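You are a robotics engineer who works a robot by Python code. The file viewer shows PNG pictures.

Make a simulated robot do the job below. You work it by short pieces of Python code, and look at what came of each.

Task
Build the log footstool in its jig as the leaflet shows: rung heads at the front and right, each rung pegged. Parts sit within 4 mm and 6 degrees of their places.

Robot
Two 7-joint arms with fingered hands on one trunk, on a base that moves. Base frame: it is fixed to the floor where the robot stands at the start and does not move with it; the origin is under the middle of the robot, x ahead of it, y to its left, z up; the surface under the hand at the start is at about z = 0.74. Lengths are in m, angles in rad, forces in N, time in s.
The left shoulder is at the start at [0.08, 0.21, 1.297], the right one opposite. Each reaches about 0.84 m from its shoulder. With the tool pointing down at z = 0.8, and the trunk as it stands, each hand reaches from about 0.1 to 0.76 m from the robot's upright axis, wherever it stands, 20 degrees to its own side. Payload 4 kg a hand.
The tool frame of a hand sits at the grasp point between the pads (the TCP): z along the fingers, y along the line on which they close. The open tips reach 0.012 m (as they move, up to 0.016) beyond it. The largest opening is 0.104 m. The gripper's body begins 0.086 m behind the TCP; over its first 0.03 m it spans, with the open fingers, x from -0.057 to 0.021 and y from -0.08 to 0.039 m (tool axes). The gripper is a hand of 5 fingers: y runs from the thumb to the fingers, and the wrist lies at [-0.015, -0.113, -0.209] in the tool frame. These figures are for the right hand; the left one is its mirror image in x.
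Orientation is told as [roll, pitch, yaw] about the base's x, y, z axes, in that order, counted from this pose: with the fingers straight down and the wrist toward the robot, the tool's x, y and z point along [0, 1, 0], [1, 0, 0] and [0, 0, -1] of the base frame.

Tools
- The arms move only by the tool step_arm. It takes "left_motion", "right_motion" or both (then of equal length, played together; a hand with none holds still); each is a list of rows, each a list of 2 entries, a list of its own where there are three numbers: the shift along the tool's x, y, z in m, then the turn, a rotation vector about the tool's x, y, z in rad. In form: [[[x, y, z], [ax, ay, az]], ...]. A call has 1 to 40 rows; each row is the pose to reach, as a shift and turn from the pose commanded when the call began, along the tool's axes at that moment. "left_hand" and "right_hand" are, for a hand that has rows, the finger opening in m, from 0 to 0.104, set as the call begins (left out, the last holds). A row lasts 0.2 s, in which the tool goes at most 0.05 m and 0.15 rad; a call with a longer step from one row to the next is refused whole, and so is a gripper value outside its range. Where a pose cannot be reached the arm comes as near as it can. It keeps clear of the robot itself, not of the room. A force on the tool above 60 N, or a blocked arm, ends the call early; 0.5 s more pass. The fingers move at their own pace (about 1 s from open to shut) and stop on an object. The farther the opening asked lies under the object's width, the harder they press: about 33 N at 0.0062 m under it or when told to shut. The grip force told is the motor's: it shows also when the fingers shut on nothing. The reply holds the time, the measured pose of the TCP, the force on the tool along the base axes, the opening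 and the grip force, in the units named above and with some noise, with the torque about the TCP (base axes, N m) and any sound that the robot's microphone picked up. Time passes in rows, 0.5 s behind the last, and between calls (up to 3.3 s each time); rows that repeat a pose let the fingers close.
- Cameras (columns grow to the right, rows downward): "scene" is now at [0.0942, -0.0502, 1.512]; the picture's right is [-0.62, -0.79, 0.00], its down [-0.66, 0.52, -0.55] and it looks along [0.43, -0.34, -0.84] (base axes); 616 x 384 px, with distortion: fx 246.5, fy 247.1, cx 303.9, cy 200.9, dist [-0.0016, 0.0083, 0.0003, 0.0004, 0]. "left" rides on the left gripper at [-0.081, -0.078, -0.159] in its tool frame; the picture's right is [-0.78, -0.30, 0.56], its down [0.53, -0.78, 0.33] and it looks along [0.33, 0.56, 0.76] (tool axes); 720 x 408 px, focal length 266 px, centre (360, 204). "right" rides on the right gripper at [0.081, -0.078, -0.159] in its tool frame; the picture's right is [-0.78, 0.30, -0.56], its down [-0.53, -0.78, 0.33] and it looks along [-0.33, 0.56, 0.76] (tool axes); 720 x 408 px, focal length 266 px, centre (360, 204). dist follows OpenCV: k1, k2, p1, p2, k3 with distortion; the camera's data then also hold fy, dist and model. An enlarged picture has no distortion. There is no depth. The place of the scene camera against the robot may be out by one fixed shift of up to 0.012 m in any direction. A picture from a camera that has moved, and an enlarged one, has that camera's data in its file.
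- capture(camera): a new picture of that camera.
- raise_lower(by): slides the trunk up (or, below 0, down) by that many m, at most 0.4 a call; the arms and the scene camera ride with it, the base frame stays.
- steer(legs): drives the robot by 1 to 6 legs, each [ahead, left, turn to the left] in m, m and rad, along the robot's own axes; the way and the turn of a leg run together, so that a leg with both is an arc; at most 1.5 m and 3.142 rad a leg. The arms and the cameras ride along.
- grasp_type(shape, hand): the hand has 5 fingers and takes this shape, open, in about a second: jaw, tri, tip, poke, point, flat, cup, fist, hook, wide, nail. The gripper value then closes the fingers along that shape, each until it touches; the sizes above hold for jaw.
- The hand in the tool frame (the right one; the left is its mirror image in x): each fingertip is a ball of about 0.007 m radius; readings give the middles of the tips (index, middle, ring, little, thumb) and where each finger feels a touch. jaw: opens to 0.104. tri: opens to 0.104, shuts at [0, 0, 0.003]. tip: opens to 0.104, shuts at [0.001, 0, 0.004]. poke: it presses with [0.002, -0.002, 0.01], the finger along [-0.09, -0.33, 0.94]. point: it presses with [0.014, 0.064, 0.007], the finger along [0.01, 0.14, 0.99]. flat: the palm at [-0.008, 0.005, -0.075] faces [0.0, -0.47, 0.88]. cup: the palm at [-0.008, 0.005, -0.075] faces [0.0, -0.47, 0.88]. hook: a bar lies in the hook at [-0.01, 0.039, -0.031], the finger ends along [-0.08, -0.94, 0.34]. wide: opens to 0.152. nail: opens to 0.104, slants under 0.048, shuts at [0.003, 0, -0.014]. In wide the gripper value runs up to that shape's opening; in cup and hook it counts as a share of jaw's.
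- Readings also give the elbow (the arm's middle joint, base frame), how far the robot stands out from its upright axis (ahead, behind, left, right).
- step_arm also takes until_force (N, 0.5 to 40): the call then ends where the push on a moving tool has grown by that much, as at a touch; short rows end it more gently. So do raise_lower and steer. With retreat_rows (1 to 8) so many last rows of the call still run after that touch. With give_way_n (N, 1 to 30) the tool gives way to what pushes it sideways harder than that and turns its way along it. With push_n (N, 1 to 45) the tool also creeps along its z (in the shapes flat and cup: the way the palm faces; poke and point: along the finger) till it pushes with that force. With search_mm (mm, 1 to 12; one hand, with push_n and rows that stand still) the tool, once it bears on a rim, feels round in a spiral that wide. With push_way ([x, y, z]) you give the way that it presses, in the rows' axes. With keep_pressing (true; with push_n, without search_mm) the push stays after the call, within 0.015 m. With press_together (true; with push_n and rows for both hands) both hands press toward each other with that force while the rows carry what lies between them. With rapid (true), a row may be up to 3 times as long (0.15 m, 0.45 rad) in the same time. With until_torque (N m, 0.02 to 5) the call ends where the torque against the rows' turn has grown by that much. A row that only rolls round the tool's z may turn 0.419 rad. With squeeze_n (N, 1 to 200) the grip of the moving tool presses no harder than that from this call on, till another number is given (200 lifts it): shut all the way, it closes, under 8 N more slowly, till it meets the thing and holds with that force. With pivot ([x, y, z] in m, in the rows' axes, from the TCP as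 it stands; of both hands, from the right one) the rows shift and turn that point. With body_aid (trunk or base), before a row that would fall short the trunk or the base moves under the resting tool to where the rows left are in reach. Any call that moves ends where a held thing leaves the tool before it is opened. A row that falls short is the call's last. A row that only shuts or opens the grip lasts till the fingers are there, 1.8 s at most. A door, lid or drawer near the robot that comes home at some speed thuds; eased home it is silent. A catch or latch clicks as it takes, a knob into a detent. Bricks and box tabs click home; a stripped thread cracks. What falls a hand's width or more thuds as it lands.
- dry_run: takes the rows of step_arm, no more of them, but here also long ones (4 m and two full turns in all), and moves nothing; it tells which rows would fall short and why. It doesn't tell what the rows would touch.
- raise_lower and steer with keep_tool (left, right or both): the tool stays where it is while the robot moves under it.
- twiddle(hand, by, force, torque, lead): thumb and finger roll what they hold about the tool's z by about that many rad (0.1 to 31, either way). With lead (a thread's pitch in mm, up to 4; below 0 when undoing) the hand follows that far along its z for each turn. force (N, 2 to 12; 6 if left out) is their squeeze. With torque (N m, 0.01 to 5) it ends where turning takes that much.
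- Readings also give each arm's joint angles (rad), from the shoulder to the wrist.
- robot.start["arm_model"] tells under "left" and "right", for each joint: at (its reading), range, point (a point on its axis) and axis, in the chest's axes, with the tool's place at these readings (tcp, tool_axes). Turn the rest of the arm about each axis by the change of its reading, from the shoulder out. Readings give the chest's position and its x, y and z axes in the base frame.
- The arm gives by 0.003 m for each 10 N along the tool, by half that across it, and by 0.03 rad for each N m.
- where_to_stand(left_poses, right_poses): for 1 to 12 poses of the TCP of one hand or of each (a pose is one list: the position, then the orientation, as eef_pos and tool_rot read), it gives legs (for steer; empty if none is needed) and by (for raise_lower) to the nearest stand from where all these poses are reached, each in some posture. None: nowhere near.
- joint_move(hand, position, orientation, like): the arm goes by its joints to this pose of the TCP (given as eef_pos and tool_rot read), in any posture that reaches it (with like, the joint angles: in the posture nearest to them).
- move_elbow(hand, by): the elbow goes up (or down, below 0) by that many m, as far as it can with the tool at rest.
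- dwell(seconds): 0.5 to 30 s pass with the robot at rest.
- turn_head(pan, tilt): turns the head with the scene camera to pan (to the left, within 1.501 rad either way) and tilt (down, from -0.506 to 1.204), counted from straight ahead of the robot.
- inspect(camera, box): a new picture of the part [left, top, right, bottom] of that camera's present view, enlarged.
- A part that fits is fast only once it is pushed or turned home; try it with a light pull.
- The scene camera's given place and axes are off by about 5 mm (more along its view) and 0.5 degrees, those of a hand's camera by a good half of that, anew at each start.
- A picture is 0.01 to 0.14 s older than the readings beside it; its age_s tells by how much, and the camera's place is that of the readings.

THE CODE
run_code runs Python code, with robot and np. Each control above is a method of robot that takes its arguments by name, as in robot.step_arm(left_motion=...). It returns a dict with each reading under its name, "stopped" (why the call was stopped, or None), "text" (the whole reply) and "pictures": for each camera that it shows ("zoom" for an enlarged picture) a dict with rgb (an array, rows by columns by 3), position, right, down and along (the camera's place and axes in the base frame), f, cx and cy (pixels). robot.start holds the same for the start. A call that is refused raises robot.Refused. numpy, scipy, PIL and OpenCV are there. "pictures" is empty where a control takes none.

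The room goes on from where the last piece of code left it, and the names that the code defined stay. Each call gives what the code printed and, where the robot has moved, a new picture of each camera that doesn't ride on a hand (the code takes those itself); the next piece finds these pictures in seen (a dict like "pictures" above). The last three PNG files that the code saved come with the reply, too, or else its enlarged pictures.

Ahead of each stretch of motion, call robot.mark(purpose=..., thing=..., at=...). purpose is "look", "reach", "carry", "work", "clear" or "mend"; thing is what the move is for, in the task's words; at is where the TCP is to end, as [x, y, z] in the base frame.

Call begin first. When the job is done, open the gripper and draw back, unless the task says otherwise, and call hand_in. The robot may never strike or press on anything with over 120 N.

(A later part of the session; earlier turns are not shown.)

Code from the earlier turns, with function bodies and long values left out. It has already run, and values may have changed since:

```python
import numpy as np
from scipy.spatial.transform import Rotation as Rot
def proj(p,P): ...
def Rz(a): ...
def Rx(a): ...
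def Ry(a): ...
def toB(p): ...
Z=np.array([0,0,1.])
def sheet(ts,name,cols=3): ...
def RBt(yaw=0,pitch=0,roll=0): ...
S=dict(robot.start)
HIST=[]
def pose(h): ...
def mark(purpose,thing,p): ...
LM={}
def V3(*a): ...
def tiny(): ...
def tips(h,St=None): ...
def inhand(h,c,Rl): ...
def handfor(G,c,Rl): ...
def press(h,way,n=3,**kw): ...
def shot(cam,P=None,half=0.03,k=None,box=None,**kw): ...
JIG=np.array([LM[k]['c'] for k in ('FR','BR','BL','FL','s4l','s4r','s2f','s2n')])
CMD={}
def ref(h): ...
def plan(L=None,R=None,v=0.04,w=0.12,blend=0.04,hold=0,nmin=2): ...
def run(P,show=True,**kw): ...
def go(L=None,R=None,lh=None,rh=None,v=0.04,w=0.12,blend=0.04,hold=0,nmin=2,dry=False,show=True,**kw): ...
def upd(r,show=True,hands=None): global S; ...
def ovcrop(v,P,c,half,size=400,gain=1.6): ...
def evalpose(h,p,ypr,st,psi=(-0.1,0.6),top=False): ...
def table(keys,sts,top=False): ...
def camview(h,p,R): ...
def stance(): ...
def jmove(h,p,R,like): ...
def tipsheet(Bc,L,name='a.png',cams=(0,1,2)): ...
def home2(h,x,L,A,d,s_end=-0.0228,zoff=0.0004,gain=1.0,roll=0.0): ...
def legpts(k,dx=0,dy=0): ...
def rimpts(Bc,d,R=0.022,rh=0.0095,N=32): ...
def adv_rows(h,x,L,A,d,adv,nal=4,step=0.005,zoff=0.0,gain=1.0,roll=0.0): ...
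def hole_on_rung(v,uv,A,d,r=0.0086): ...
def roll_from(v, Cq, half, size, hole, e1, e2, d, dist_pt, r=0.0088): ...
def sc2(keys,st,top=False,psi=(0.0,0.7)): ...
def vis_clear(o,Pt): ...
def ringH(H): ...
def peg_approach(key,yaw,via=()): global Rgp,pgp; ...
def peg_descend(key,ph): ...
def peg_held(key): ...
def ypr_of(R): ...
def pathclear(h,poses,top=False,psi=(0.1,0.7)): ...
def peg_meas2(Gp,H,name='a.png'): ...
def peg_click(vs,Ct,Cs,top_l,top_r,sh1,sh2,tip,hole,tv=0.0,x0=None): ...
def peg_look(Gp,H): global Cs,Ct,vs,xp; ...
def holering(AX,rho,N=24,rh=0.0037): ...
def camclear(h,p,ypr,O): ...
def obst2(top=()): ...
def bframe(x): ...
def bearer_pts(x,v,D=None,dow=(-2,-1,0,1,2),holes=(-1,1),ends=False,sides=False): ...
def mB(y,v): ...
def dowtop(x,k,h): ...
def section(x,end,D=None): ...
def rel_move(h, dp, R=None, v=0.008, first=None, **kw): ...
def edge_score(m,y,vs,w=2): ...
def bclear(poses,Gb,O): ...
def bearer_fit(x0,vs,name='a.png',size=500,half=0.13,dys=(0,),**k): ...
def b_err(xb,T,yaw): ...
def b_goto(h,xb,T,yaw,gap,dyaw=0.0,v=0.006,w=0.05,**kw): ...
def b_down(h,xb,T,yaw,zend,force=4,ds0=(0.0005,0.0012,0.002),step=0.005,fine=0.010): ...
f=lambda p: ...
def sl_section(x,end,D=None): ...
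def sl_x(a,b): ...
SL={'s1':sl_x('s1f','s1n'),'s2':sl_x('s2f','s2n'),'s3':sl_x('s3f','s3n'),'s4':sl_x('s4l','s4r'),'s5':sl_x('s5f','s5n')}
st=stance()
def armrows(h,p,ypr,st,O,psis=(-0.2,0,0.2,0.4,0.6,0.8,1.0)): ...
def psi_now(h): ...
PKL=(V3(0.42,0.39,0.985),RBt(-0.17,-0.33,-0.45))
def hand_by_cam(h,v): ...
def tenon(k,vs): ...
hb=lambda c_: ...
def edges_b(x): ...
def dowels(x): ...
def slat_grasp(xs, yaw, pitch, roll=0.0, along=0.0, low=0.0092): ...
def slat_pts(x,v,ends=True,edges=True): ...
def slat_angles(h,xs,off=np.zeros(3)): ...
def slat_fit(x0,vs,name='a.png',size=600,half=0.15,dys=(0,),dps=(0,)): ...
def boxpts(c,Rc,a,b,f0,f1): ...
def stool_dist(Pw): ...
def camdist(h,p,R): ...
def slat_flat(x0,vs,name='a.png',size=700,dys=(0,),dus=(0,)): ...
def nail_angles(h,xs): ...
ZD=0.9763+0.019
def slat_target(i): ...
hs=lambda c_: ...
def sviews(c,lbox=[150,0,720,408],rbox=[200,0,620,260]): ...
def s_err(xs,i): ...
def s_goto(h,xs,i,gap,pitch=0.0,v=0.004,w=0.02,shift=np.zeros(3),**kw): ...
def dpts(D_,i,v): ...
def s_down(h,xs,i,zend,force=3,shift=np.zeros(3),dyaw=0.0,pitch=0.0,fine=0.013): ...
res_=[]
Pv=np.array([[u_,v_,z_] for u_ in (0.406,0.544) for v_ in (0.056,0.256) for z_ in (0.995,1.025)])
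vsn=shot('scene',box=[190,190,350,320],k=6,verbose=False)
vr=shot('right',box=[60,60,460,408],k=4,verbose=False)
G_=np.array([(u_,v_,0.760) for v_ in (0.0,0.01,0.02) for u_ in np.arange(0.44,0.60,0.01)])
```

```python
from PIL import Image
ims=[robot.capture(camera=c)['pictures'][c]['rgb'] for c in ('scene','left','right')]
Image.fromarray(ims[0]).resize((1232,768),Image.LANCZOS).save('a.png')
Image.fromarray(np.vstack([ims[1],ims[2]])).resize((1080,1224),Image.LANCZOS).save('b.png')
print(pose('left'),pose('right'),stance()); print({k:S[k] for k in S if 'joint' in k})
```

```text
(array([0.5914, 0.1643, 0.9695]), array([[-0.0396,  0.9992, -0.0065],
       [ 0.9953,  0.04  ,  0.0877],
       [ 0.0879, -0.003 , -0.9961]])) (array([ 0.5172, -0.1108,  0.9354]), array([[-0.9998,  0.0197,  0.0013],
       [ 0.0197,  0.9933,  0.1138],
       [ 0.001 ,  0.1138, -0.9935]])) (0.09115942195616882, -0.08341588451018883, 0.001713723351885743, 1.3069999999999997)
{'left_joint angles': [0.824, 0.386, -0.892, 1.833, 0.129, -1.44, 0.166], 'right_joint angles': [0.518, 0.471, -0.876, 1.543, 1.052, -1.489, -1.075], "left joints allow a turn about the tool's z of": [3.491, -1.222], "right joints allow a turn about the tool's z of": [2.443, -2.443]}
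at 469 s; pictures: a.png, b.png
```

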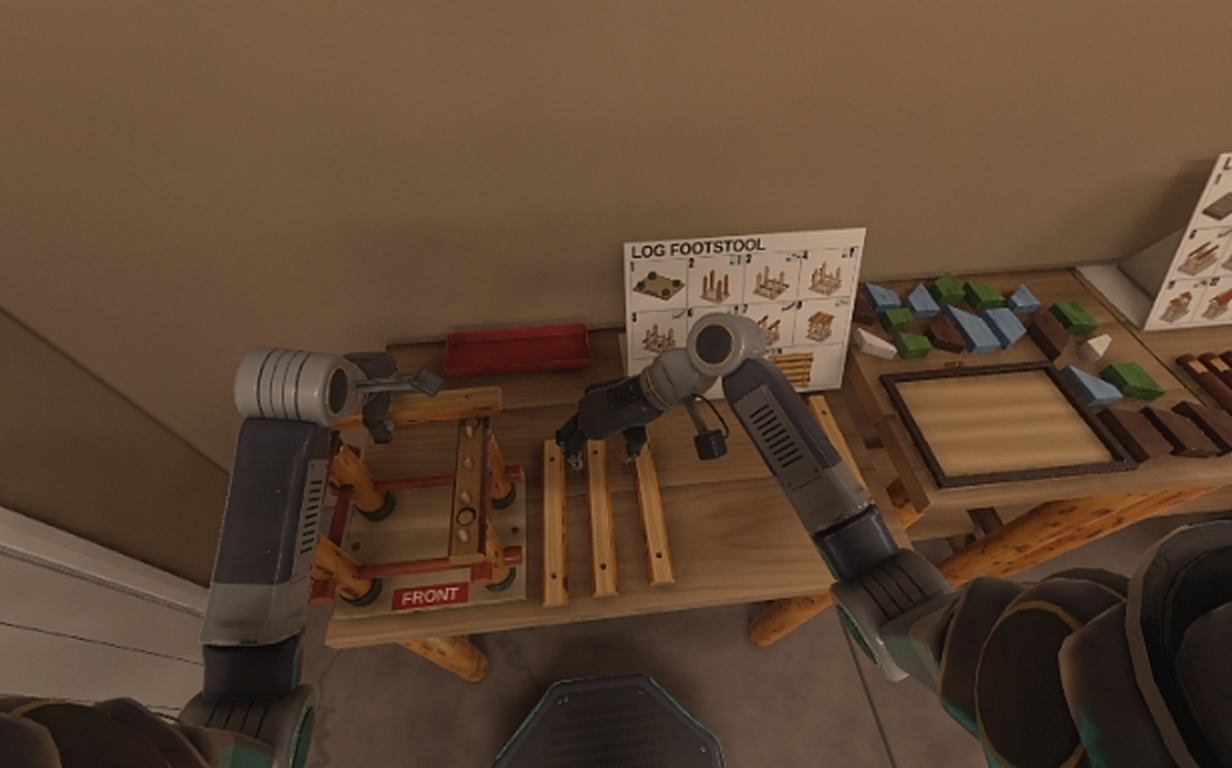

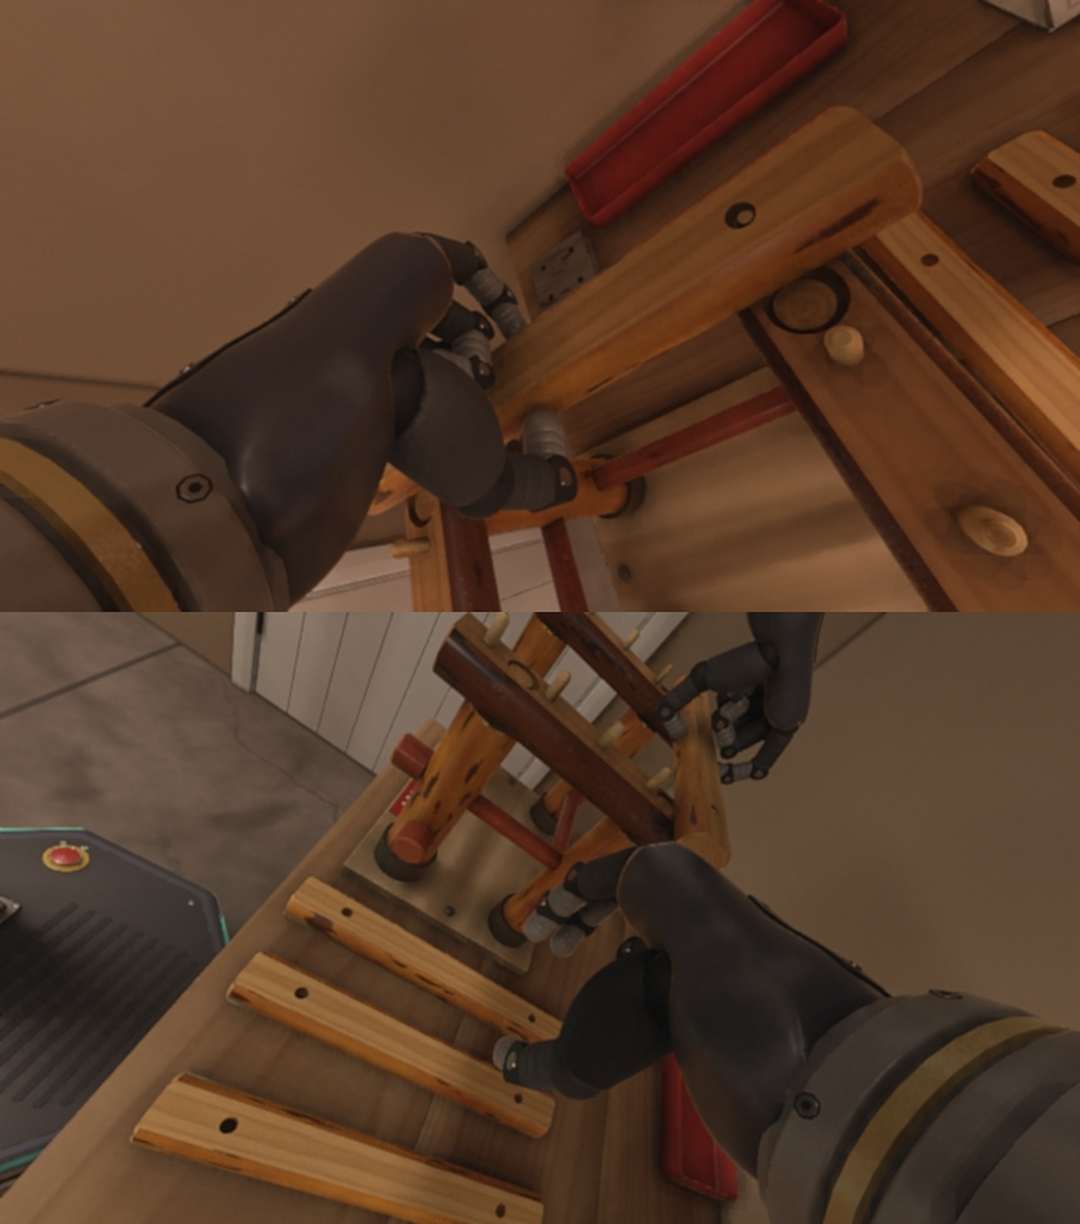

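```python
st=stance()
def seeP(h,p,R,P):
    cv=camview(h,p,R); d=np.atleast_2d(P)-cv['position']; z=d@cv['along']
    return np.c_[360+265.6*(d@cv['right'])/z,204+265.6*(d@cv['down'])/z,z]
KP=np.array([[0.543,0.256,1.0],[0.543,0.055,1.0],[0.405,0.256,1.0],[0.405,0.055,1.0],[0.543,0.296,1.0],[0.405,0.296,1.0]])
print(PKL[0],ypr_of(PKL[1]),camview('left',*PKL)['position']); print(np.round(seeP('left',*PKL,KP),2))
print(evalpose('left',PKL[0],ypr_of(PKL[1]),st,top=True))
res=[]
for u in (0.40,0.45,0.5,0.55):
  for v in (0.36,0.39,0.42,0.45):
    for z in (0.92,0.96,1.0,1.04):
      for yw in (-0.9,-0.6,-0.3):
        for pt in (-0.5,-0.25,0.0):
          for rl in (-0.6,-0.3,0.0):
            p=V3(u,v,z); R=RBt(yw,pt,rl); uv=seeP('left',p,R,KP)
            if (uv[:,2]<0.05).any() or (uv[:,0]<400).any() or (uv[:,0]>700).any() or (uv[:,1]<15).any() or (uv[:,1]>390).any(): continue
            cp=camview('left',p,R)['position']
            if cp[1]<0.35 and cp[2]<1.15: continue
            res.append((u,v,z,yw,pt,rl,*np.round(cp,3)))
print(len(res))
out=[]
for r in res:
    e=evalpose('left',r[:3],r[3:6],st,top=True)
    if e is None or e[0]<0.15: continue
    out.append((*r,*np.round(e,2)))
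print(len(out))
out.sort(key=lambda r: np.linalg.norm(np.array(r[6:9])-V3(0.47,0.2,1.0)))
for r in out[:30]: print(np.array(r))
tiny()
```

```text
[0.42  0.39  0.985] [-0.17 -0.33 -0.45] [0.2897 0.4085 1.1285]
[[422.45 120.48   0.3 ]
 [558.64  60.36   0.33]
 [530.13 168.67   0.19]
 [715.21  72.92   0.23]
 [391.68 134.07   0.29]
 [485.43 191.8    0.19]]
(np.float64(0.317534273731662), np.float64(1.323330786656216), np.float64(0.11927438743902034), np.float64(0.43875316287655775))
146
40
[ 0.55   0.36   0.96  -0.6    0.    -0.6    0.499  0.423  1.137  0.22   0.49   0.11   0.46 ]
[ 0.55   0.36   0.96  -0.6   -0.25  -0.6    0.464  0.446  1.112  0.22   0.39   0.11   0.39 ]
[ 0.55   0.36   0.96  -0.6   -0.5   -0.6    0.436  0.465  1.078  0.16   0.12   0.13   0.21 ]
[ 0.55   0.36   1.    -0.9   -0.25  -0.3    0.452  0.434  1.151  0.16   0.7    0.1    0.46 ]
[ 0.55   0.36   1.    -0.6    0.    -0.6    0.499  0.423  1.177  0.16   0.6    0.11   0.45 ]
[ 0.55   0.39   0.96  -0.6    0.    -0.6    0.499  0.453  1.137  0.24   0.17   0.15   0.32 ]
[ 0.55   0.36   1.    -0.6   -0.25  -0.6    0.464  0.446  1.152  0.17   0.54   0.11   0.4  ]
[ 0.5    0.39   1.    -0.6   -0.5   -0.3    0.357  0.451  1.117  0.26   0.91   0.1    0.35 ]
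[ 0.55   0.39   1.    -0.6    0.    -0.6    0.499  0.453  1.177  0.16   0.36   0.14   0.33 ]
[ 0.5    0.39   1.04  -0.6   -0.25  -0.3    0.385  0.432  1.191  0.21   1.09   0.1    0.35 ]
[ 0.5    0.39   1.04  -0.9   -0.5    0.     0.347  0.453  1.142  0.21   1.04   0.1    0.33 ]
[ 0.55   0.39   1.    -0.6   -0.25  -0.6    0.464  0.476  1.152  0.15   0.26   0.15   0.27 ]
[ 0.5    0.39   1.04  -0.6   -0.5   -0.3    0.357  0.451  1.157  0.24   1.     0.1    0.33 ]
[ 0.5    0.39   1.04  -0.3   -0.5   -0.6    0.36   0.457  1.158  0.29   0.95   0.11   0.33 ]
[ 0.5    0.39   1.04  -0.3    0.    -0.6    0.432  0.435  1.217  0.18   1.01   0.1    0.39 ]
[ 0.5    0.39   1.04  -0.3   -0.25  -0.6    0.393  0.447  1.192  0.25   1.01   0.1    0.36 ]
[ 0.45   0.42   0.96  -0.3   -0.25  -0.6    0.343  0.477  1.112  0.22   0.78   0.12   0.31 ]
[ 0.5    0.42   1.    -0.6   -0.5   -0.3    0.357  0.481  1.117  0.22   0.73   0.12   0.37 ]
[ 0.45   0.42   0.92  -0.3   -0.5   -0.6    0.31   0.487  1.038  0.21   0.45   0.14   0.35 ]
[ 0.5    0.42   1.04  -0.6   -0.25  -0.3    0.385  0.462  1.191  0.19   0.93   0.11   0.38 ]
[ 0.45   0.42   0.96  -0.3   -0.5   -0.6    0.31   0.487  1.078  0.19   0.64   0.13   0.29 ]
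[ 0.45   0.42   1.    -0.3   -0.25  -0.6    0.343  0.477  1.152  0.18   0.88   0.12   0.28 ]
[ 0.5    0.42   1.04  -0.6   -0.5   -0.3    0.357  0.481  1.157  0.2    0.82   0.12   0.35 ]
[ 0.5    0.42   1.04  -0.3    0.    -0.6    0.432  0.465  1.217  0.17   0.84   0.12   0.41 ]
[ 0.5    0.42   1.04  -0.3   -0.25  -0.6    0.393  0.477  1.192  0.22   0.83   0.12   0.37 ]
[ 0.4    0.42   1.    -0.3   -0.5   -0.3    0.245  0.436  1.117  0.26   1.22   0.13   0.39 ]
[ 0.45   0.42   1.    -0.3   -0.5   -0.6    0.31   0.487  1.118  0.18   0.78   0.13   0.26 ]
[ 0.45   0.45   0.96  -0.3   -0.25  -0.6    0.343  0.507  1.112  0.2    0.56   0.14   0.35 ]
[ 0.5    0.45   1.    -0.6   -0.5   -0.3    0.357  0.511  1.117  0.19   0.49   0.15   0.37 ]
[ 0.5    0.45   1.04  -0.6   -0.25  -0.3    0.385  0.492  1.191  0.17   0.74   0.14   0.41 ]
at 469 s; pictures: t.png
```

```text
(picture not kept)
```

```python
print({k:np.round(v,4) for k,v in SL.items()}); print([ (k,v.get('gone')) for k,v in LM.items() if k[0]=='s'])
vr=shot('right',box=[60,130,420,408],k=5,verbose=False)
vsn=shot('scene',np.vstack([JIG,V3(0.38,-0.22,0.76),V3(0.68,-0.22,0.76)]),k=6,verbose=False)
for k in (1,2,3):
    key=k if k in SL else 's%d'%k
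    y=slat_flat(SL[key],[vr,vsn],name='a.png' if k==3 else None); print(np.round(y-SL[key],4))
keys=[('s3','right',(0.533,-0.193,0.737),(1.574,0.012,-0.17)),('s2','right',(0.525,-0.108,0.737),(1.544,0.012,-0.17)),('s1','right',(0.519,-0.031,0.737),(1.545,0.012,-0.17)),
 ('lift','right',(0.53,-0.19,0.95),(1.2,0.0,-0.17)),('mid','right',(0.53,-0.08,1.06),(0.5,0.0,-0.17)),
 ('p3','right',(0.543,0.155,1.0),(0,0.0,-0.17)),('p3r','right',(0.543,0.155,1.0),(0,-0.13,-0.17)),('p2','right',(0.497,0.155,1.0),(0,0.0,-0.17)),('p1','right',(0.451,0.155,1.0),(0,0.0,-0.17)),('p0','right',(0.405,0.155,1.0),(0,0.0,-0.17))]
table(keys,[tuple(np.round(st,3)),(0.11,-0.2,0,1.25)])
```

```text
{'s1': array([ 0.5189, -0.0314,  0.7612, -0.0257,  0.    ,  0.    ]), 's2': array([ 0.5253, -0.1077,  0.7612, -0.027 ,  0.    ,  0.    ]), 's3': array([ 0.5334, -0.1926,  0.7612,  0.0031,  0.    ,  0.    ]), 's4': array([0.7235, 0.1507, 0.7613, 1.605 , 0.    , 0.    ]), 's5': array([ 0.5691, -0.5508,  0.7612,  0.078 ,  0.    ,  0.    ])}
[('s1f', None), ('s1n', None), ('s2f', None), ('s2n', None), ('s3f', None), ('s3n', None), ('s4r', True), ('s4l', True), ('s5f', None), ('s5n', None)]
slat [ 0.5189 -0.0314  0.7613 -0.0246  0.      0.    ] [70, 86]
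[-0.     -0.      0.0001  0.0011  0.      0.    ]
slat [ 0.5253 -0.1076  0.7613 -0.0268  0.      0.    ] [66, 83]
[-0.      0.      0.0001  0.0002  0.      0.    ]
slat [ 0.5334 -0.1926  0.7613  0.003   0.      0.    ] [63, 59]
[ 0.      0.      0.0001 -0.      0.      0.    ]
                  (np.float64(0.091), np.float64(-0.083), np.float64(0.002), np.float64(1.307))   (0.11, -0.2, 0, 1.25)   
s3 r                m0.97/1.04 q4 1.1 c0.285   m1.03/1.12 q4 1.3 c0.294 
s2 r                m1.14/1.18 q4 1.1 c0.212   m1.15/1.22 q4 1.2 c0.212 
s1 r                m1.25/1.30 q4 1.0 c0.138   m1.23/1.32 q4 1.0 c0.138 
lift r              m0.67/0.74 q4 1.8 c0.311   m0.57/0.68 q4 1.9 c0.333 
mid r               m0.25/0.64 q4 1.9 c0.243   m0.17/0.48 q4 1.7 c0.250 
p3 r                m0.48/0.55 q4 0.7 c0.162             far            
p3r r               m0.52/0.60 q4 0.8 c0.153             far            
p2 r                m0.38/0.47 q4 0.9 c0.163             far            
p1 r                m0.30/0.39 q4 1.0 c0.169             far            
p0 r                m0.22/0.32 q4 1.1 c0.179   m0.42/0.43 q4 0.1 c0.229
at 469 s; pictures: a.png
```

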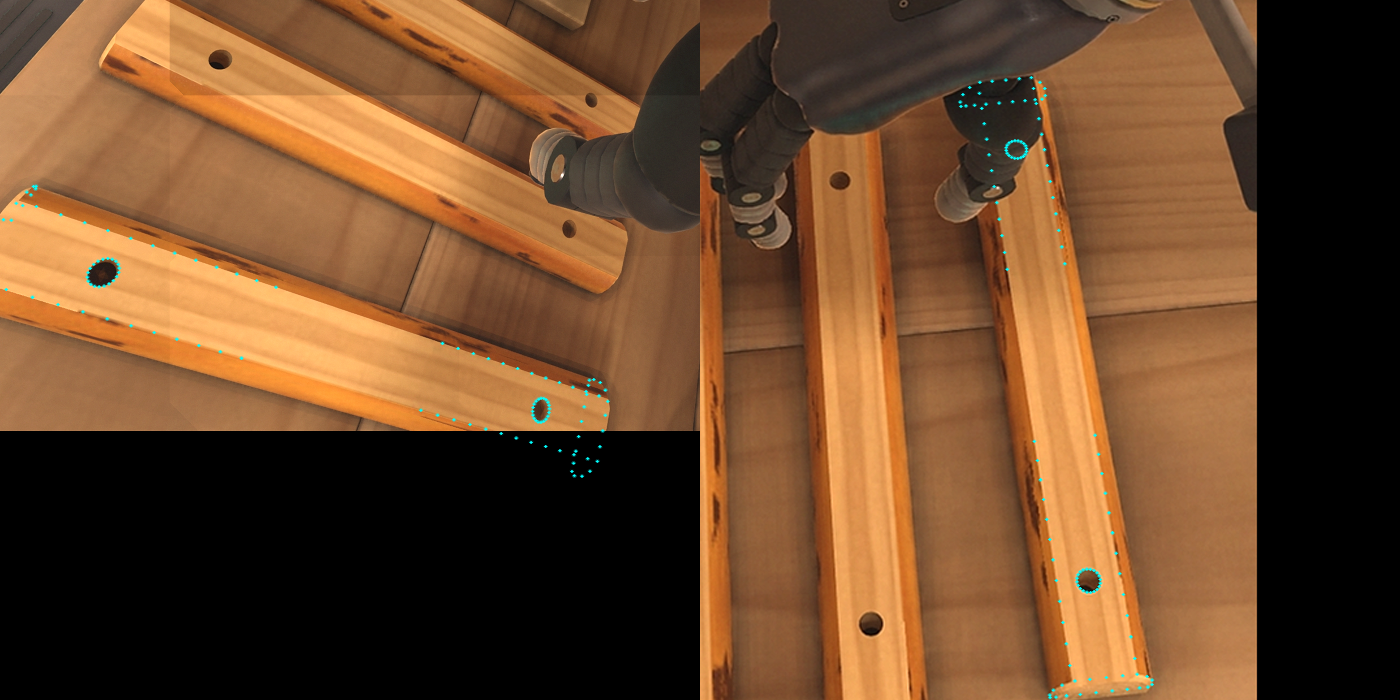

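```python
p,R=pose('left'); CMD['left']=None
mark('clear','rear slat',p+Z*0.065)
ps=[(p+Z*0.001,R),(p+Z*0.0015,R),(p+Z*0.002,R),(p+Z*0.008,R),(p+Z*0.02,R),(p+Z*0.04,R),(p+Z*0.058,R),(p+Z*0.065,R)]
run({'left':ps},left_hand=0.050)
mark('reach','second slat',V3(0.533,-0.193,0.79))
upd(robot.grasp_type(shape='nail',hand='right')); CMD['right']=None
print(S['right_fingertips'])
vs=sviews(V3(0.589,0.156,0.996),lbox=[100,0,720,408],rbox=[200,0,620,260])
xs4=slat_fit(np.r_[0.5895,0.1555,0.9963,slat_target(4)[1],0,0],vs)
```

```text
t=470.7  
   l [0.5901 0.1623 1.0319] ypr [0.041 0.005 0.086] F [0.9 0.4 0. ] M [-0.01 -0.   -0.01] w 0.0503 g 0.0 elb [0.26 0.24 1.04]
     off target (mm) [-1.3 -2.  -2.6]
t=471.6  
   l [0.5902 0.1625 1.0316] ypr [0.041 0.005 0.086] F [ 0.5 -0.5 -0.5] M [-0.02 -0.01 -0.01] w 0.0503 g 0.1 elb [0.26 0.24 1.04]
   r [ 0.5175 -0.1105  0.9354] ypr [ 1.551 -0.114  0.003] F [ 0.1 -0.8  0.1] M [-0.02  0.02 -0.06] w 0.0939 g 0.2 elb [ 0.27 -0.36  1.03]
[[0.0019, 0.058, 0.003], [-0.0086, -0.003, -0.0438], [-0.0251, -0.0069, -0.0568], [-0.0352, -0.0074, -0.0615], [-0.0008, -0.0584, 0.0016]]
slat [0.591  0.1558 0.9956 1.5842 0.001  0.0116] [38, 34, 55] moved in hand [ 0.0015  0.0003 -0.0007  0.0057  0.001   0.0116]
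at 487 s; pictures: scene, a.png
```

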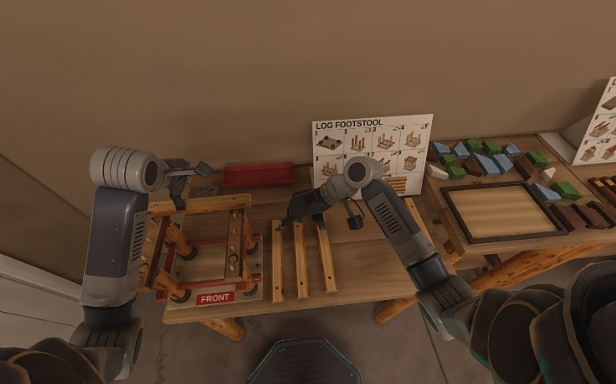

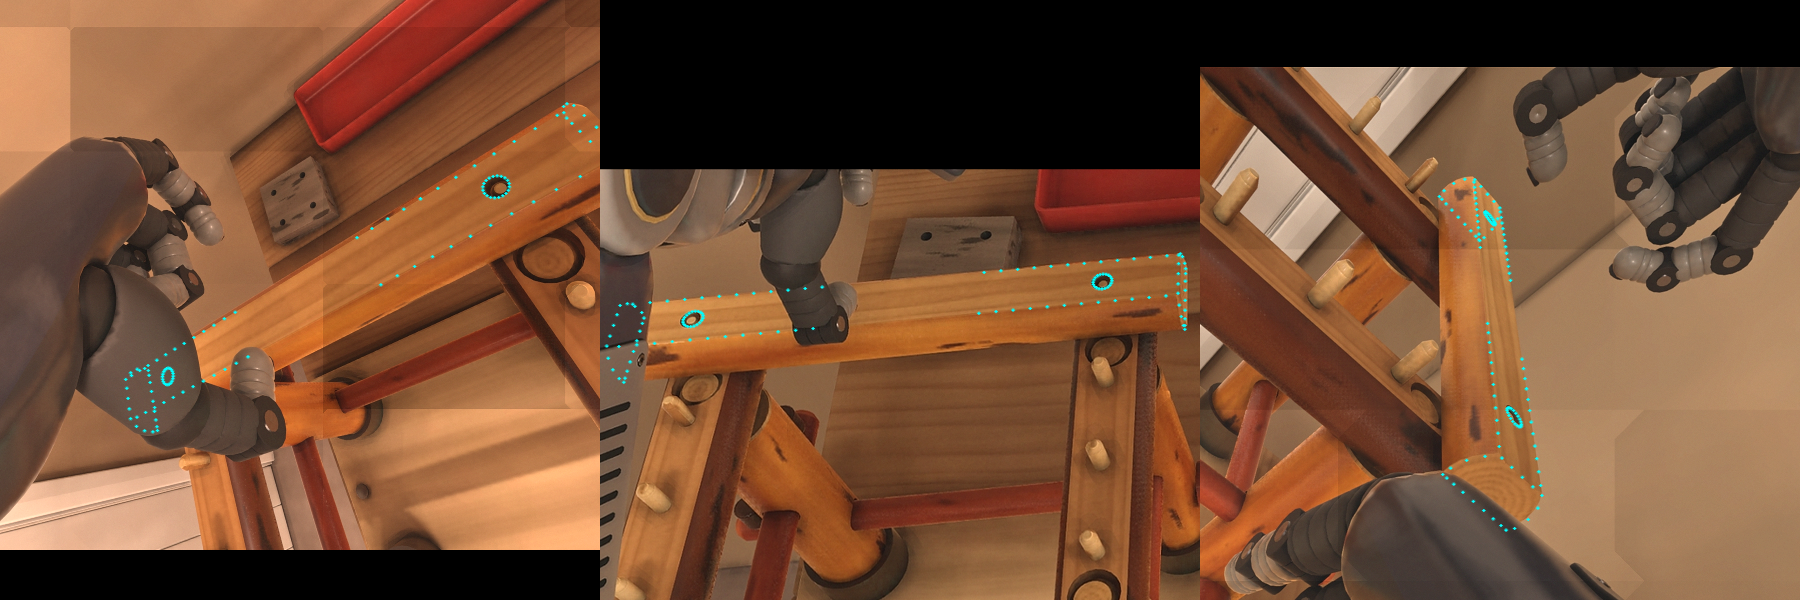

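```python
MNR=V3(0.0012,-0.0001,-0.0133)
def s_grasp(xs,z=0.751,pitch=0.012,lean=0.17,along=0.0,side=0.0):
    R=RBt(xs[3]+np.pi/2,pitch,-lean); m=V3(xs[0],xs[1],z)+Rz(xs[3])@V3(along,side,0); return m-R@MNR,R
pg,Rg=s_grasp(SL['s3']); print(pg)
WL=[(V3(0.60,0.27,1.045),RBt(-0.03,-0.05,-0.1),0.05),(V3(0.53,0.40,1.03),RBt(-0.12,-0.2,-0.33),0.05),PKL]
WR=[(pg+V3(0,0.0,0.075),Rg,0.04),(pg+Z*0.026,Rg)]
go(L=WL,R=WR,dry=True)
P=plan(L=WL,R=WR); print(pathclear('left',P['left'],top=True)); print([camdist('left',*x) for x in P['left']])
tiny()
```

```text
[ 0.5368 -0.1927  0.7381]
dry 12 rows: every row is in reach
left 
[[0.074 0.076 0.072 0.074 0.084 0.097 0.112 0.128 0.141 0.151 0.157 0.159]
 [0.453 0.512 0.592 0.607 0.57  0.534 0.458 0.406 0.311 0.415 0.434 0.44 ]]
[(0.181, 0.1934), (0.1911, 0.2029), (0.2149, 0.2045), (0.2034, 0.2044), (0.1965, 0.2062), (0.196, 0.2093), (0.2043, 0.2171), (0.2097, 0.2216), (0.2104, 0.2211), (0.2113, 0.2221), (0.2147, 0.2246), (0.2163, 0.2259)]
at 489 s; pictures: scene, t.png
```

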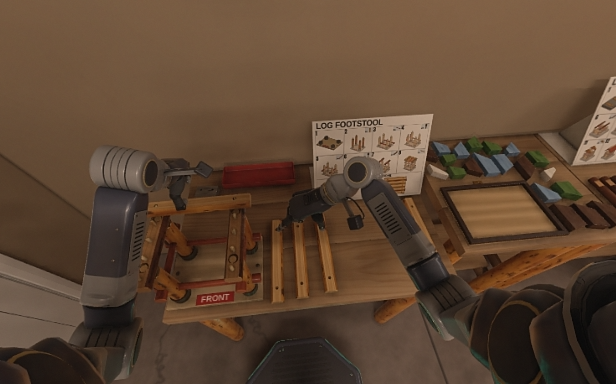

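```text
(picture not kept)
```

```python
print(S['left_fingertips'])
mark('reach','second slat',pg+Z*0.026)
go(L=WL,R=WR,rh=0.048)
print(S['right_fingertips'])
def sgviews(xs):
    return [shot('right',box=[0,0,620,408],k=4,verbose=False),shot('scene',np.vstack([JIG,xs[:3]+V3(0.15,-0.03,0),xs[:3]+V3(-0.15,-0.03,0)]),k=6,verbose=False)]
vs=sgviews(SL['s3']); y=slat_flat(SL['s3'],vs)
print(hand_by_cam('right',vs[0])); nail_angles('right',y)
```

```text
[[-0.0009, 0.0313, -0.0119], [0.0089, -0.0033, -0.0479], [0.0258, -0.0065, -0.0546], [0.0356, -0.0076, -0.0625], [-0.0009, -0.0332, -0.0133]]
t=492.1  
   l [0.4203 0.3895 0.983 ] ypr [-0.169 -0.331 -0.447] F [ 0.4  0.  -0.3] M [-0.01 -0.    0.  ] w 0.0503 g 0.0 elb [0.16 0.25 1.03]
   r [ 0.537  -0.1938  0.7631] ypr [ 1.578  0.009 -0.169] F [-0.3 -1.   0.7] M [-0.01 -0.04 -0.01] w 0.0483 g 0.0 elb [ 0.22 -0.36  1.02]
     off target (mm) [ 0.3 -0.5 -2. ]
     off target (mm) [ 0.2 -1.2 -1. ]
[[0.0011, 0.0316, -0.0148], [-0.0091, -0.0043, -0.0468], [-0.0246, -0.0065, -0.0554], [-0.0352, -0.0074, -0.0615], [0.0008, -0.0325, -0.0142]]
slat [ 0.5334 -0.1925  0.7613  0.0048  0.      0.    ] [39, 56]
(array([ 0.5378, -0.1934,  0.7633]), array([[-0.9857, -0.0055,  0.1686],
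       [-0.0068,  1.    , -0.0072],
       [-0.1685, -0.0083, -0.9857]]))
  tips: angle [46.4 43.5] gap mm [16.4 18.8] height [35.9 36. ] along [-0.   0.5] tool [[0.0011, 0.0316, -0.0148], [0.0008, -0.0325, -0.0142]]
at 492 s; pictures: scene, a.png
```

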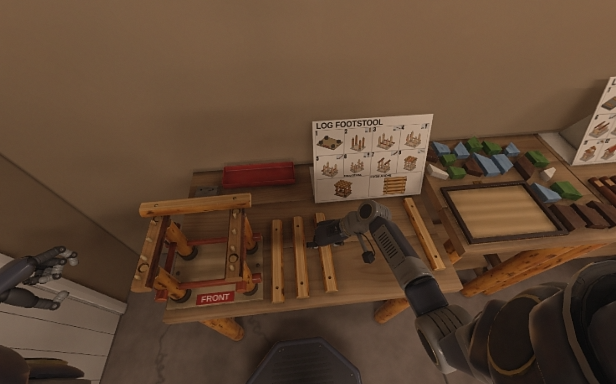

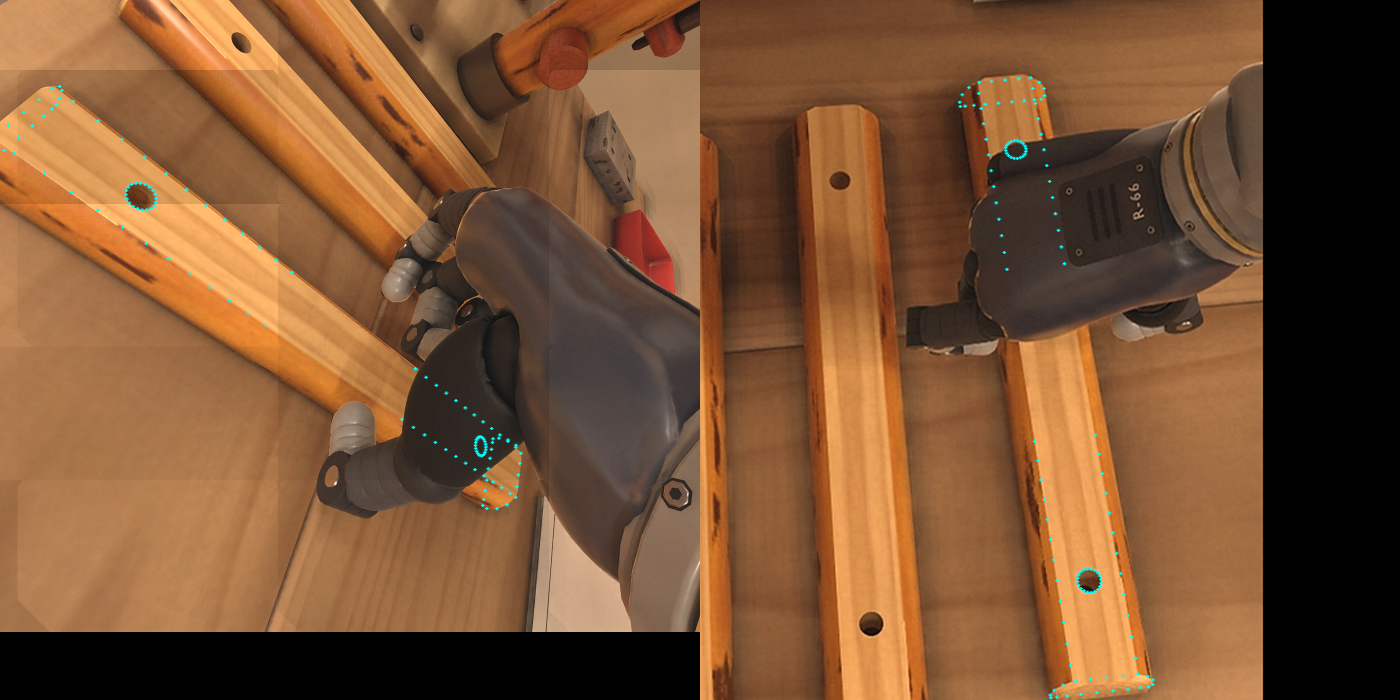

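```python
def s_descend(h,y,v0,z=0.751,side=0.0,along=0.0):
    pc,Rc=hand_by_cam(h,v0); T=np.array(S[h+'_fingertips'])[[0,4]].mean(0); m=pc+Rc@T
    m=0.65*m+0.35*tips(h)[[0,4]].mean(0)
    d=V3(y[0],y[1],z)+Rz(y[3])@V3(along,side,0)-m; print('shift',np.round(d*1000,1))
    return d
d=s_descend('right',y,vs[0]); SL['s3']=y
mark('reach','second slat',pose('right')[0]+d)
rel_move('right',d,first=V3(d[0],d[1],-0.006),v=0.009)
press('right',-Z,n=5,push_n=3); CMD['right']=None
nail_angles('right',y)
vs=sgviews(y); y2=slat_flat(y,vs); print(hand_by_cam('right',vs[0])[0])
```

```text
shift [ -0.7   1.4 -26.4]
t=493.5  
   r [ 0.5356 -0.192   0.7373] ypr [ 1.578  0.009 -0.169] F [ 0.2 -0.1  0.6] M [-0.02 -0.01  0.05] w 0.0483 g 0.1 elb [ 0.23 -0.35  1.02]
     off target (mm) [-0.7 -0.2  0.1]
t=495.0  {'right_mean force': [0.15, -0.12, 1.87], 'right_touch': [None, [-0.0096, 0.0113, -0.0237], None, None, None]}
   r [ 0.536  -0.1902  0.7358] ypr [ 1.575  0.008 -0.171] F [ 0.1 -0.4  4.2] M [ 0.04 -0.02  0.  ] w 0.0483 g 0.1 elb [ 0.23 -0.35  1.02]
  tips: angle [7.8 8.7] gap mm [6.6 2.7] height [8.6 8.6] along [-1.  -0.7] tool [[0.0011, 0.0316, -0.0148], [0.0008, -0.0325, -0.0142]]
slat [ 0.5334 -0.1926  0.7613  0.0037  0.      0.    ] [49, 78]
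[ 0.5365 -0.1917  0.7354]
at 495 s; pictures: scene, a.png
```

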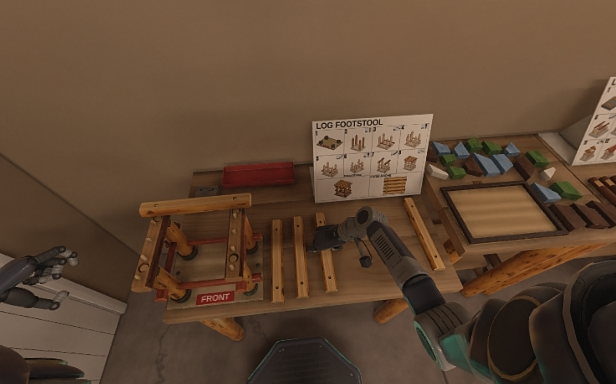

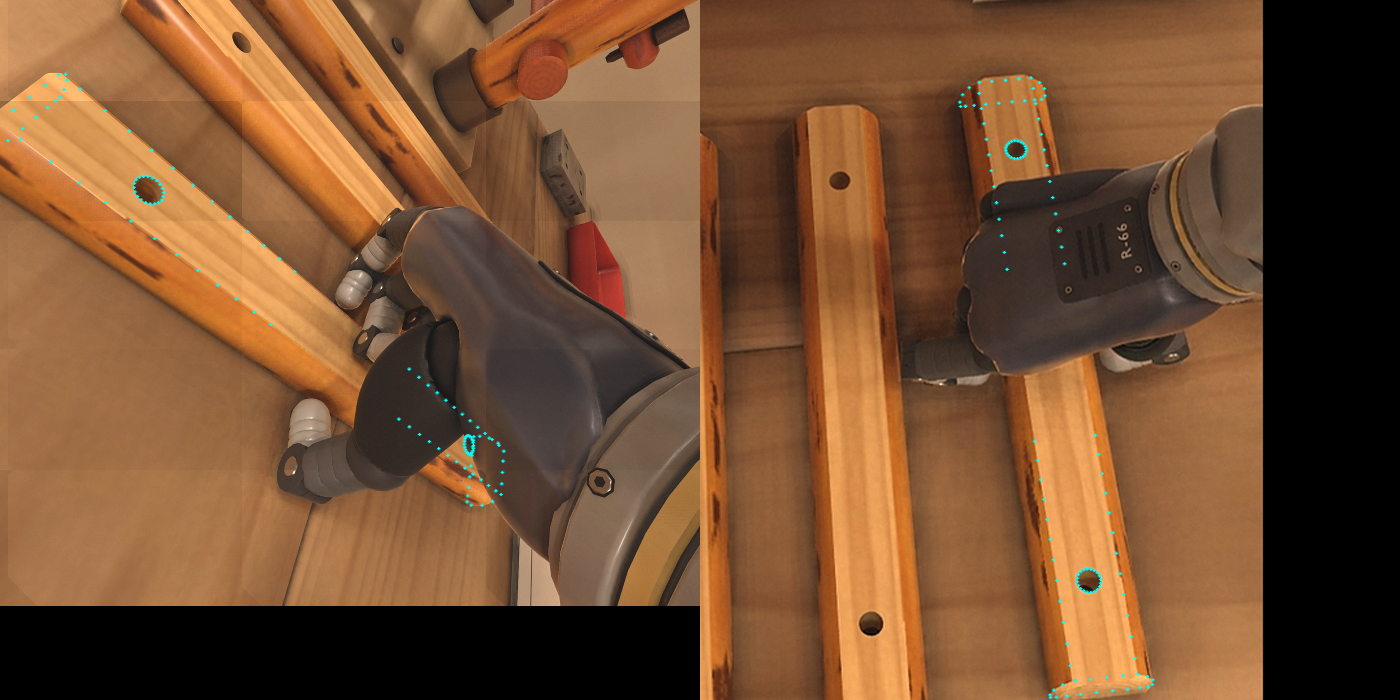

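```python
for H_ in HIST[-22:-6]:
    print(round(H_['time_s'],1),np.round(toB(H_['left_eef_pos']),4),H_['left_gripper_width'],H_['left_grasp_force'],H_.get('left_touch'),np.array(H_['left_fingertips'])[[0,4]].tolist())
p,R=pose('right'); mark('reach','second slat',p)
pc=hand_by_cam('right',vs[0])[0]
run({'right':[(p+V3(0,-0.0006,0.0008),R)]*2},right_hand=0.0,squeeze_n=7.9)
nail_angles('right',y2)
LM['s3f']['gone']=True; LM['s3n']['gone']=True
tiny()
```

```text
442.1 [0.7176 0.1292 0.7679] 0.0184 5.4 [None, [0.0096, 0.0046, 0.0102], None, None, [0.0004, -0.0221, 0.0083]] [[-0.0079, 0.0081, 0.0029], [0.0, -0.0237, 0.0025]]
443.0 [0.7185 0.1291 0.7663] 0.0914 0.2 None [[-0.0027, 0.057, 0.0032], [-0.0006, -0.0576, 0.0016]]
444.5 [0.7187 0.1295 0.7681] 0.0485 0.0 None [[-0.0013, 0.031, -0.0136], [-0.0011, -0.0313, -0.0129]]
446.8 [0.7079 0.121  0.7402] 0.0487 0.0 None [[-0.0013, 0.031, -0.0136], [-0.0009, -0.0315, -0.0143]]
448.1 [0.7088 0.1217 0.7384] 0.0487 0.0 [None, [0.0108, 0.0132, -0.0231], None, None, None] [[-0.0013, 0.031, -0.0136], [-0.0009, -0.0315, -0.0143]]
449.5 [0.7117 0.1227 0.7375] 0.0487 0.0 [None, [0.0102, 0.0092, -0.0229], None, None, None] [[-0.0013, 0.031, -0.0136], [-0.0009, -0.0315, -0.0143]]
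450.4 [0.712  0.1229 0.7378] 0.0355 5.1 [[-0.002, 0.0175, -0.0118], None, None, None, [-0.0007, -0.0234, -0.0128]] [[-0.0018, 0.0218, -0.0143], [-0.0009, -0.0293, -0.0155]]
452.3 [0.7251 0.1571 0.7369] 0.0347 4.4 [[0.0006, 0.019, -0.0099], None, None, None, [0.0017, -0.0198, -0.0082]] [[-0.0021, 0.0233, -0.0141], [-0.0019, -0.0259, -0.0149]]
454.5 [0.723  0.1594 0.7397] 0.0479 0.1 None [[-0.0018, 0.0306, -0.015], [-0.0018, -0.0324, -0.0138]]
455.8 [0.7237 0.1582 0.7353] 0.0479 0.0 [None, [0.0094, 0.0127, -0.0239], None, None, None] [[-0.0018, 0.0306, -0.015], [-0.0018, -0.0324, -0.0138]]
457.5 [0.7227 0.1589 0.7355] 0.0355 7.7 [[0.0004, 0.0197, -0.0117], None, None, None, [-0.0007, -0.0201, -0.0099]] [[-0.0017, 0.0252, -0.0134], [-0.0012, -0.0259, -0.0157]]
458.3 [0.7225 0.1591 0.7398] 0.035 7.1 [[-0.0011, 0.0189, -0.0115], None, None, None, [0.0002, -0.021, -0.01]] [[-0.002, 0.024, -0.0142], [-0.0016, -0.0263, -0.0151]]
459.4 [0.7243 0.1589 0.7613] 0.035 7.7 [[-0.0013, 0.0188, -0.012], None, None, None, [0.0004, -0.0212, -0.0099]] [[-0.002, 0.024, -0.0142], [-0.0016, -0.0263, -0.0151]]
463.3 [0.5898 0.1645 0.9969] 0.0344 7.8 [[-0.0009, 0.0206, -0.012], None, None, None, [0.0014, -0.0201, -0.0108]] [[-0.0025, 0.0239, -0.0136], [-0.0014, -0.026, -0.015]]
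464.8 [0.5891 0.1633 0.9949] 0.0344 7.7 [[-0.0015, 0.0202, -0.0124], None, None, None, [0.0008, -0.0198, -0.0103]] [[-0.0025, 0.0239, -0.0136], [-0.0014, -0.026, -0.015]]
467.8 [0.5902 0.1639 0.9707] 0.0344 7.8 [[-0.0013, 0.0194, -0.0114], None, None, None, [0.001, -0.0203, -0.0097]] [[-0.002, 0.0246, -0.0131], [-0.0014, -0.026, -0.015]]
t=495.9  {'right_touch': [[0.0023, 0.0201, -0.0131], [-0.0085, 0.012, -0.0227], None, None, [0.0015, -0.0214, -0.0118]]}
   r [ 0.5359 -0.1921  0.7357] ypr [ 1.577  0.009 -0.171] F [0.8 0.  2.1] M [-0.03 -0.02 -0.02] w 0.0377 g 7.1 elb [ 0.22 -0.35  1.02]
     off target (mm) [-0.1 -1.3 -0.9]
  tips: angle [ 6.1 11.6] gap mm [-1.9 -0.4] height [6.7 9.5] along [-1.2 -0.8] tool [[0.0015, 0.025, -0.013], [0.0008, -0.0274, -0.0152]]
at 496 s; pictures: scene, t.png
```

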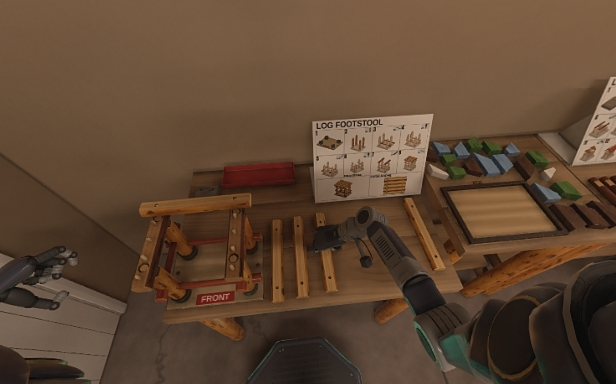

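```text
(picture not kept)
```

```python
p,R=ref('right'); mark('carry','second slat',p+Z*0.012)
run({'right':[(p+Z*d,R) for d in (0.001,0.003,0.007,0.011,0.012)]})
vs=sgviews(y2); x0=y2.copy(); x0[2]+=0.0105
xs=slat_fit(x0,vs,size=700,dps=(0,0.03,-0.03)); nail_angles('right',xs)
```

```text
t=497.1  {'right_touch': [[0.0002, 0.0201, -0.0122], None, None, None, [0.0001, -0.0213, -0.0105]]}
   r [ 0.5368 -0.1934  0.7466] ypr [ 1.577  0.009 -0.171] F [-0.4 -0.2  0.3] M [ 0.04  0.02 -0.02] w 0.0347 g 7.9 elb [ 0.22 -0.35  1.02]
     off target (mm) [ 0.9 -1.9 -1.5]
slat [ 0.5326 -0.1941  0.7711 -0.0053 -0.0191  0.0379] [45, 77] moved in hand [-0.0007 -0.0015 -0.0007 -0.009  -0.0191  0.0379]
  tips: angle [ 8.5 15.4] gap mm [-3.6 -0.9] height [ 7.6 11.1] along [-0.3 -0.2] tool [[0.0017, 0.0235, -0.0137], [0.0019, -0.0263, -0.015]]
at 497 s; pictures: scene, a.png
```

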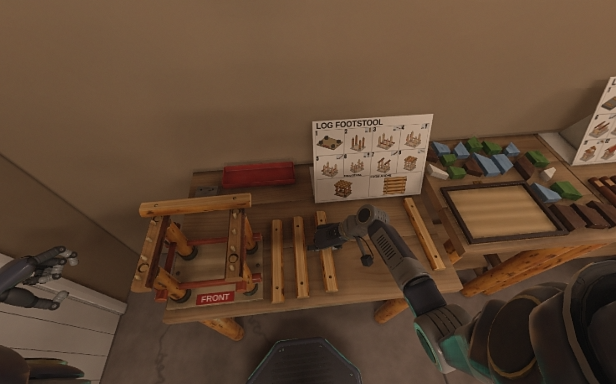

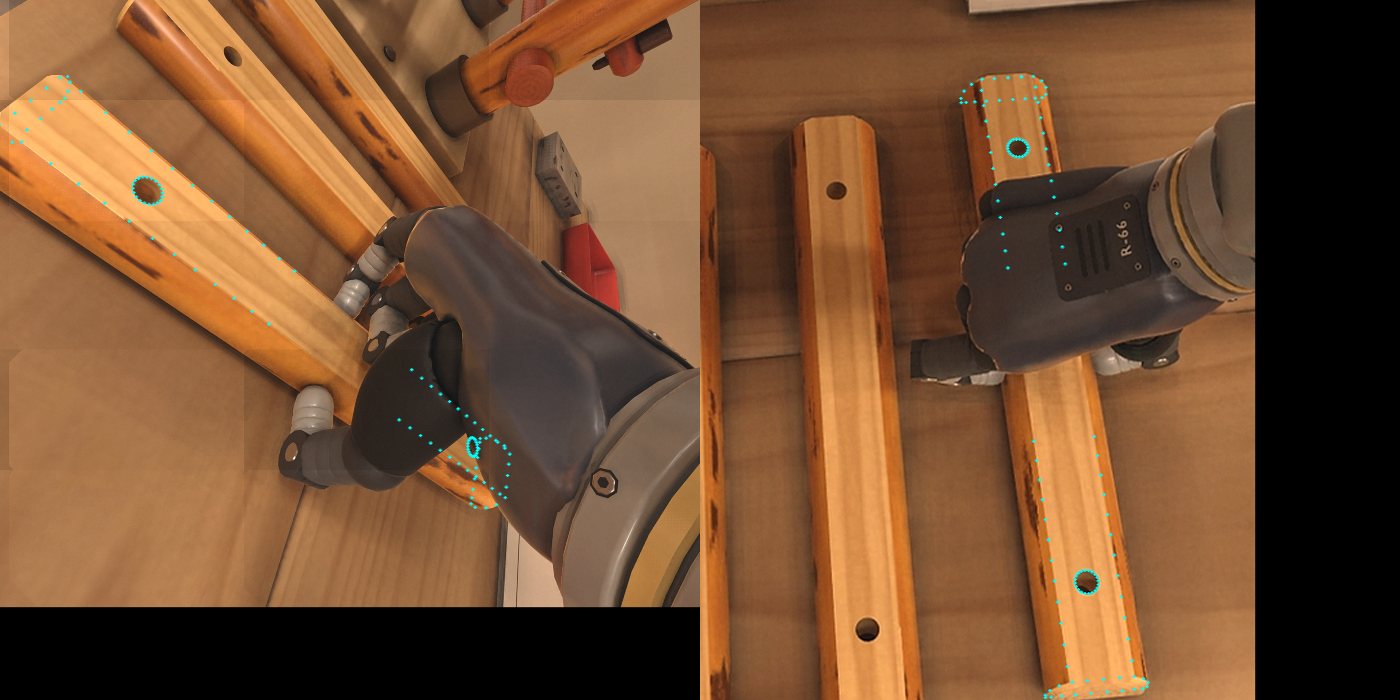

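```python
def sflip(x): y=np.array(x,float); y[3]+=np.pi; y[4]*=-1; y[5]*=-1; return y
def xs_of(c,Rm): return np.r_[c,Rot.from_matrix(Rm).as_euler('ZYX')]
def now_s(h,G): p,R=pose(h); return xs_of(p+R@G[0],R@G[1])
xsf=sflip(xs); Gs=inhand('right',*bframe(xsf))
ROLL=-0.08   # slat frame yaw +pi/2: side axis points to -u, so a negative roll lifts the +u (finger) side
def s_pose(i,gap,roll=0.0,pitch=0.0):
    T,yw=slat_target(i); Rm=Rz(yw)@Ry(pitch)@Rx(roll); return T+Z*(ZD+gap)+Rm[:,2]*0.02,Rm
c1,R1=s_pose(3,0.009,ROLL); print(c1,R1[:,1],ypr_of(handfor(Gs,c1,R1)[1]))
c0,R0=bframe(xsf)
def carryW(Gs,c0,R0,c1,R1,vv=-0.17,zt=1.062):
    y0=np.arctan2(R0[1,0],R0[0,0])%(2*np.pi); y1=np.arctan2(R1[1,0],R1[0,0])
    f=lambda t: Rz(y0+(y1-y0)*t)
    um=max(0.5,c1[0])
    return [(*handfor(Gs,c0+V3(0,min(0,vv-c0[1])*0.3,0.05),f(0.03)),0.03),(*handfor(Gs,V3((c0[0]+um)/2,min(vv,c0[1]),0.99),f(0.62)),0.05),(*handfor(Gs,V3(um,-0.06,zt),f(0.88)),0.05),
       (*handfor(Gs,V3(c1[0],c1[1]-0.02,zt-0.005),R1),0.025),handfor(Gs,c1,R1)]
W=carryW(Gs,c0,R0,c1,R1)
P=plan(R=W,v=0.028,w=0.11); print(len(P['right'])); print(pathclear('right',P['right'],top=True))
def s_clear(poses,G):
    out=[]
    for p_,R_ in poses:
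        c_=p_+R_@G[0]; Rm_=R_@G[1]; Q=np.array([c_+Rm_@V3(a,b,-0.02) for a in np.linspace(-0.14,0.14,15) for b in (-0.02,0.02)])
        d=np.maximum(np.maximum(V3(0.38,0.01,0)-Q,Q-V3(0.615,0.30,0.9965)),0); out.append(round(float(np.linalg.norm(d,axis=1).min()),3))
    return out
print(s_clear(P['right'],Gs)); go(R=W,v=0.028,w=0.11,dry=True); tiny()
```

```text
[0.5419 0.1559 1.0242] [-0.9968 -0.0077 -0.0799] [ 0.0194 -0.0333 -0.1524]
26
[[0.285 0.283 0.282 0.282 0.283 0.283 0.284 0.285 0.286 0.285 0.28  0.268 0.252 0.236 0.22  0.205 0.189 0.174 0.161 0.15  0.142 0.138 0.136 0.131 0.127 0.125]
 [1.017 0.986 0.937 0.888 0.855 0.815 0.8   0.802 0.747 0.691 0.649 0.562 0.461 0.366 0.278 0.219 0.2   0.204 0.219 0.238 0.261 0.289 0.329 0.385 0.422 0.435]]
[0.181, 0.179, 0.173, 0.159, 0.144, 0.131, 0.118, 0.106, 0.096, 0.083, 0.066, 0.042, 0.015, 0.016, 0.028, 0.038, 0.043, 0.044, 0.043, 0.042, 0.041, 0.04, 0.036, 0.022, 0.01, 0.006]
dry 26 rows: every row is in reach
right
at 497 s; pictures: scene, t.png
```

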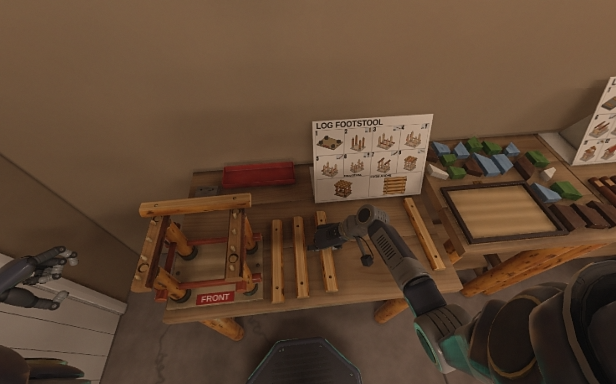

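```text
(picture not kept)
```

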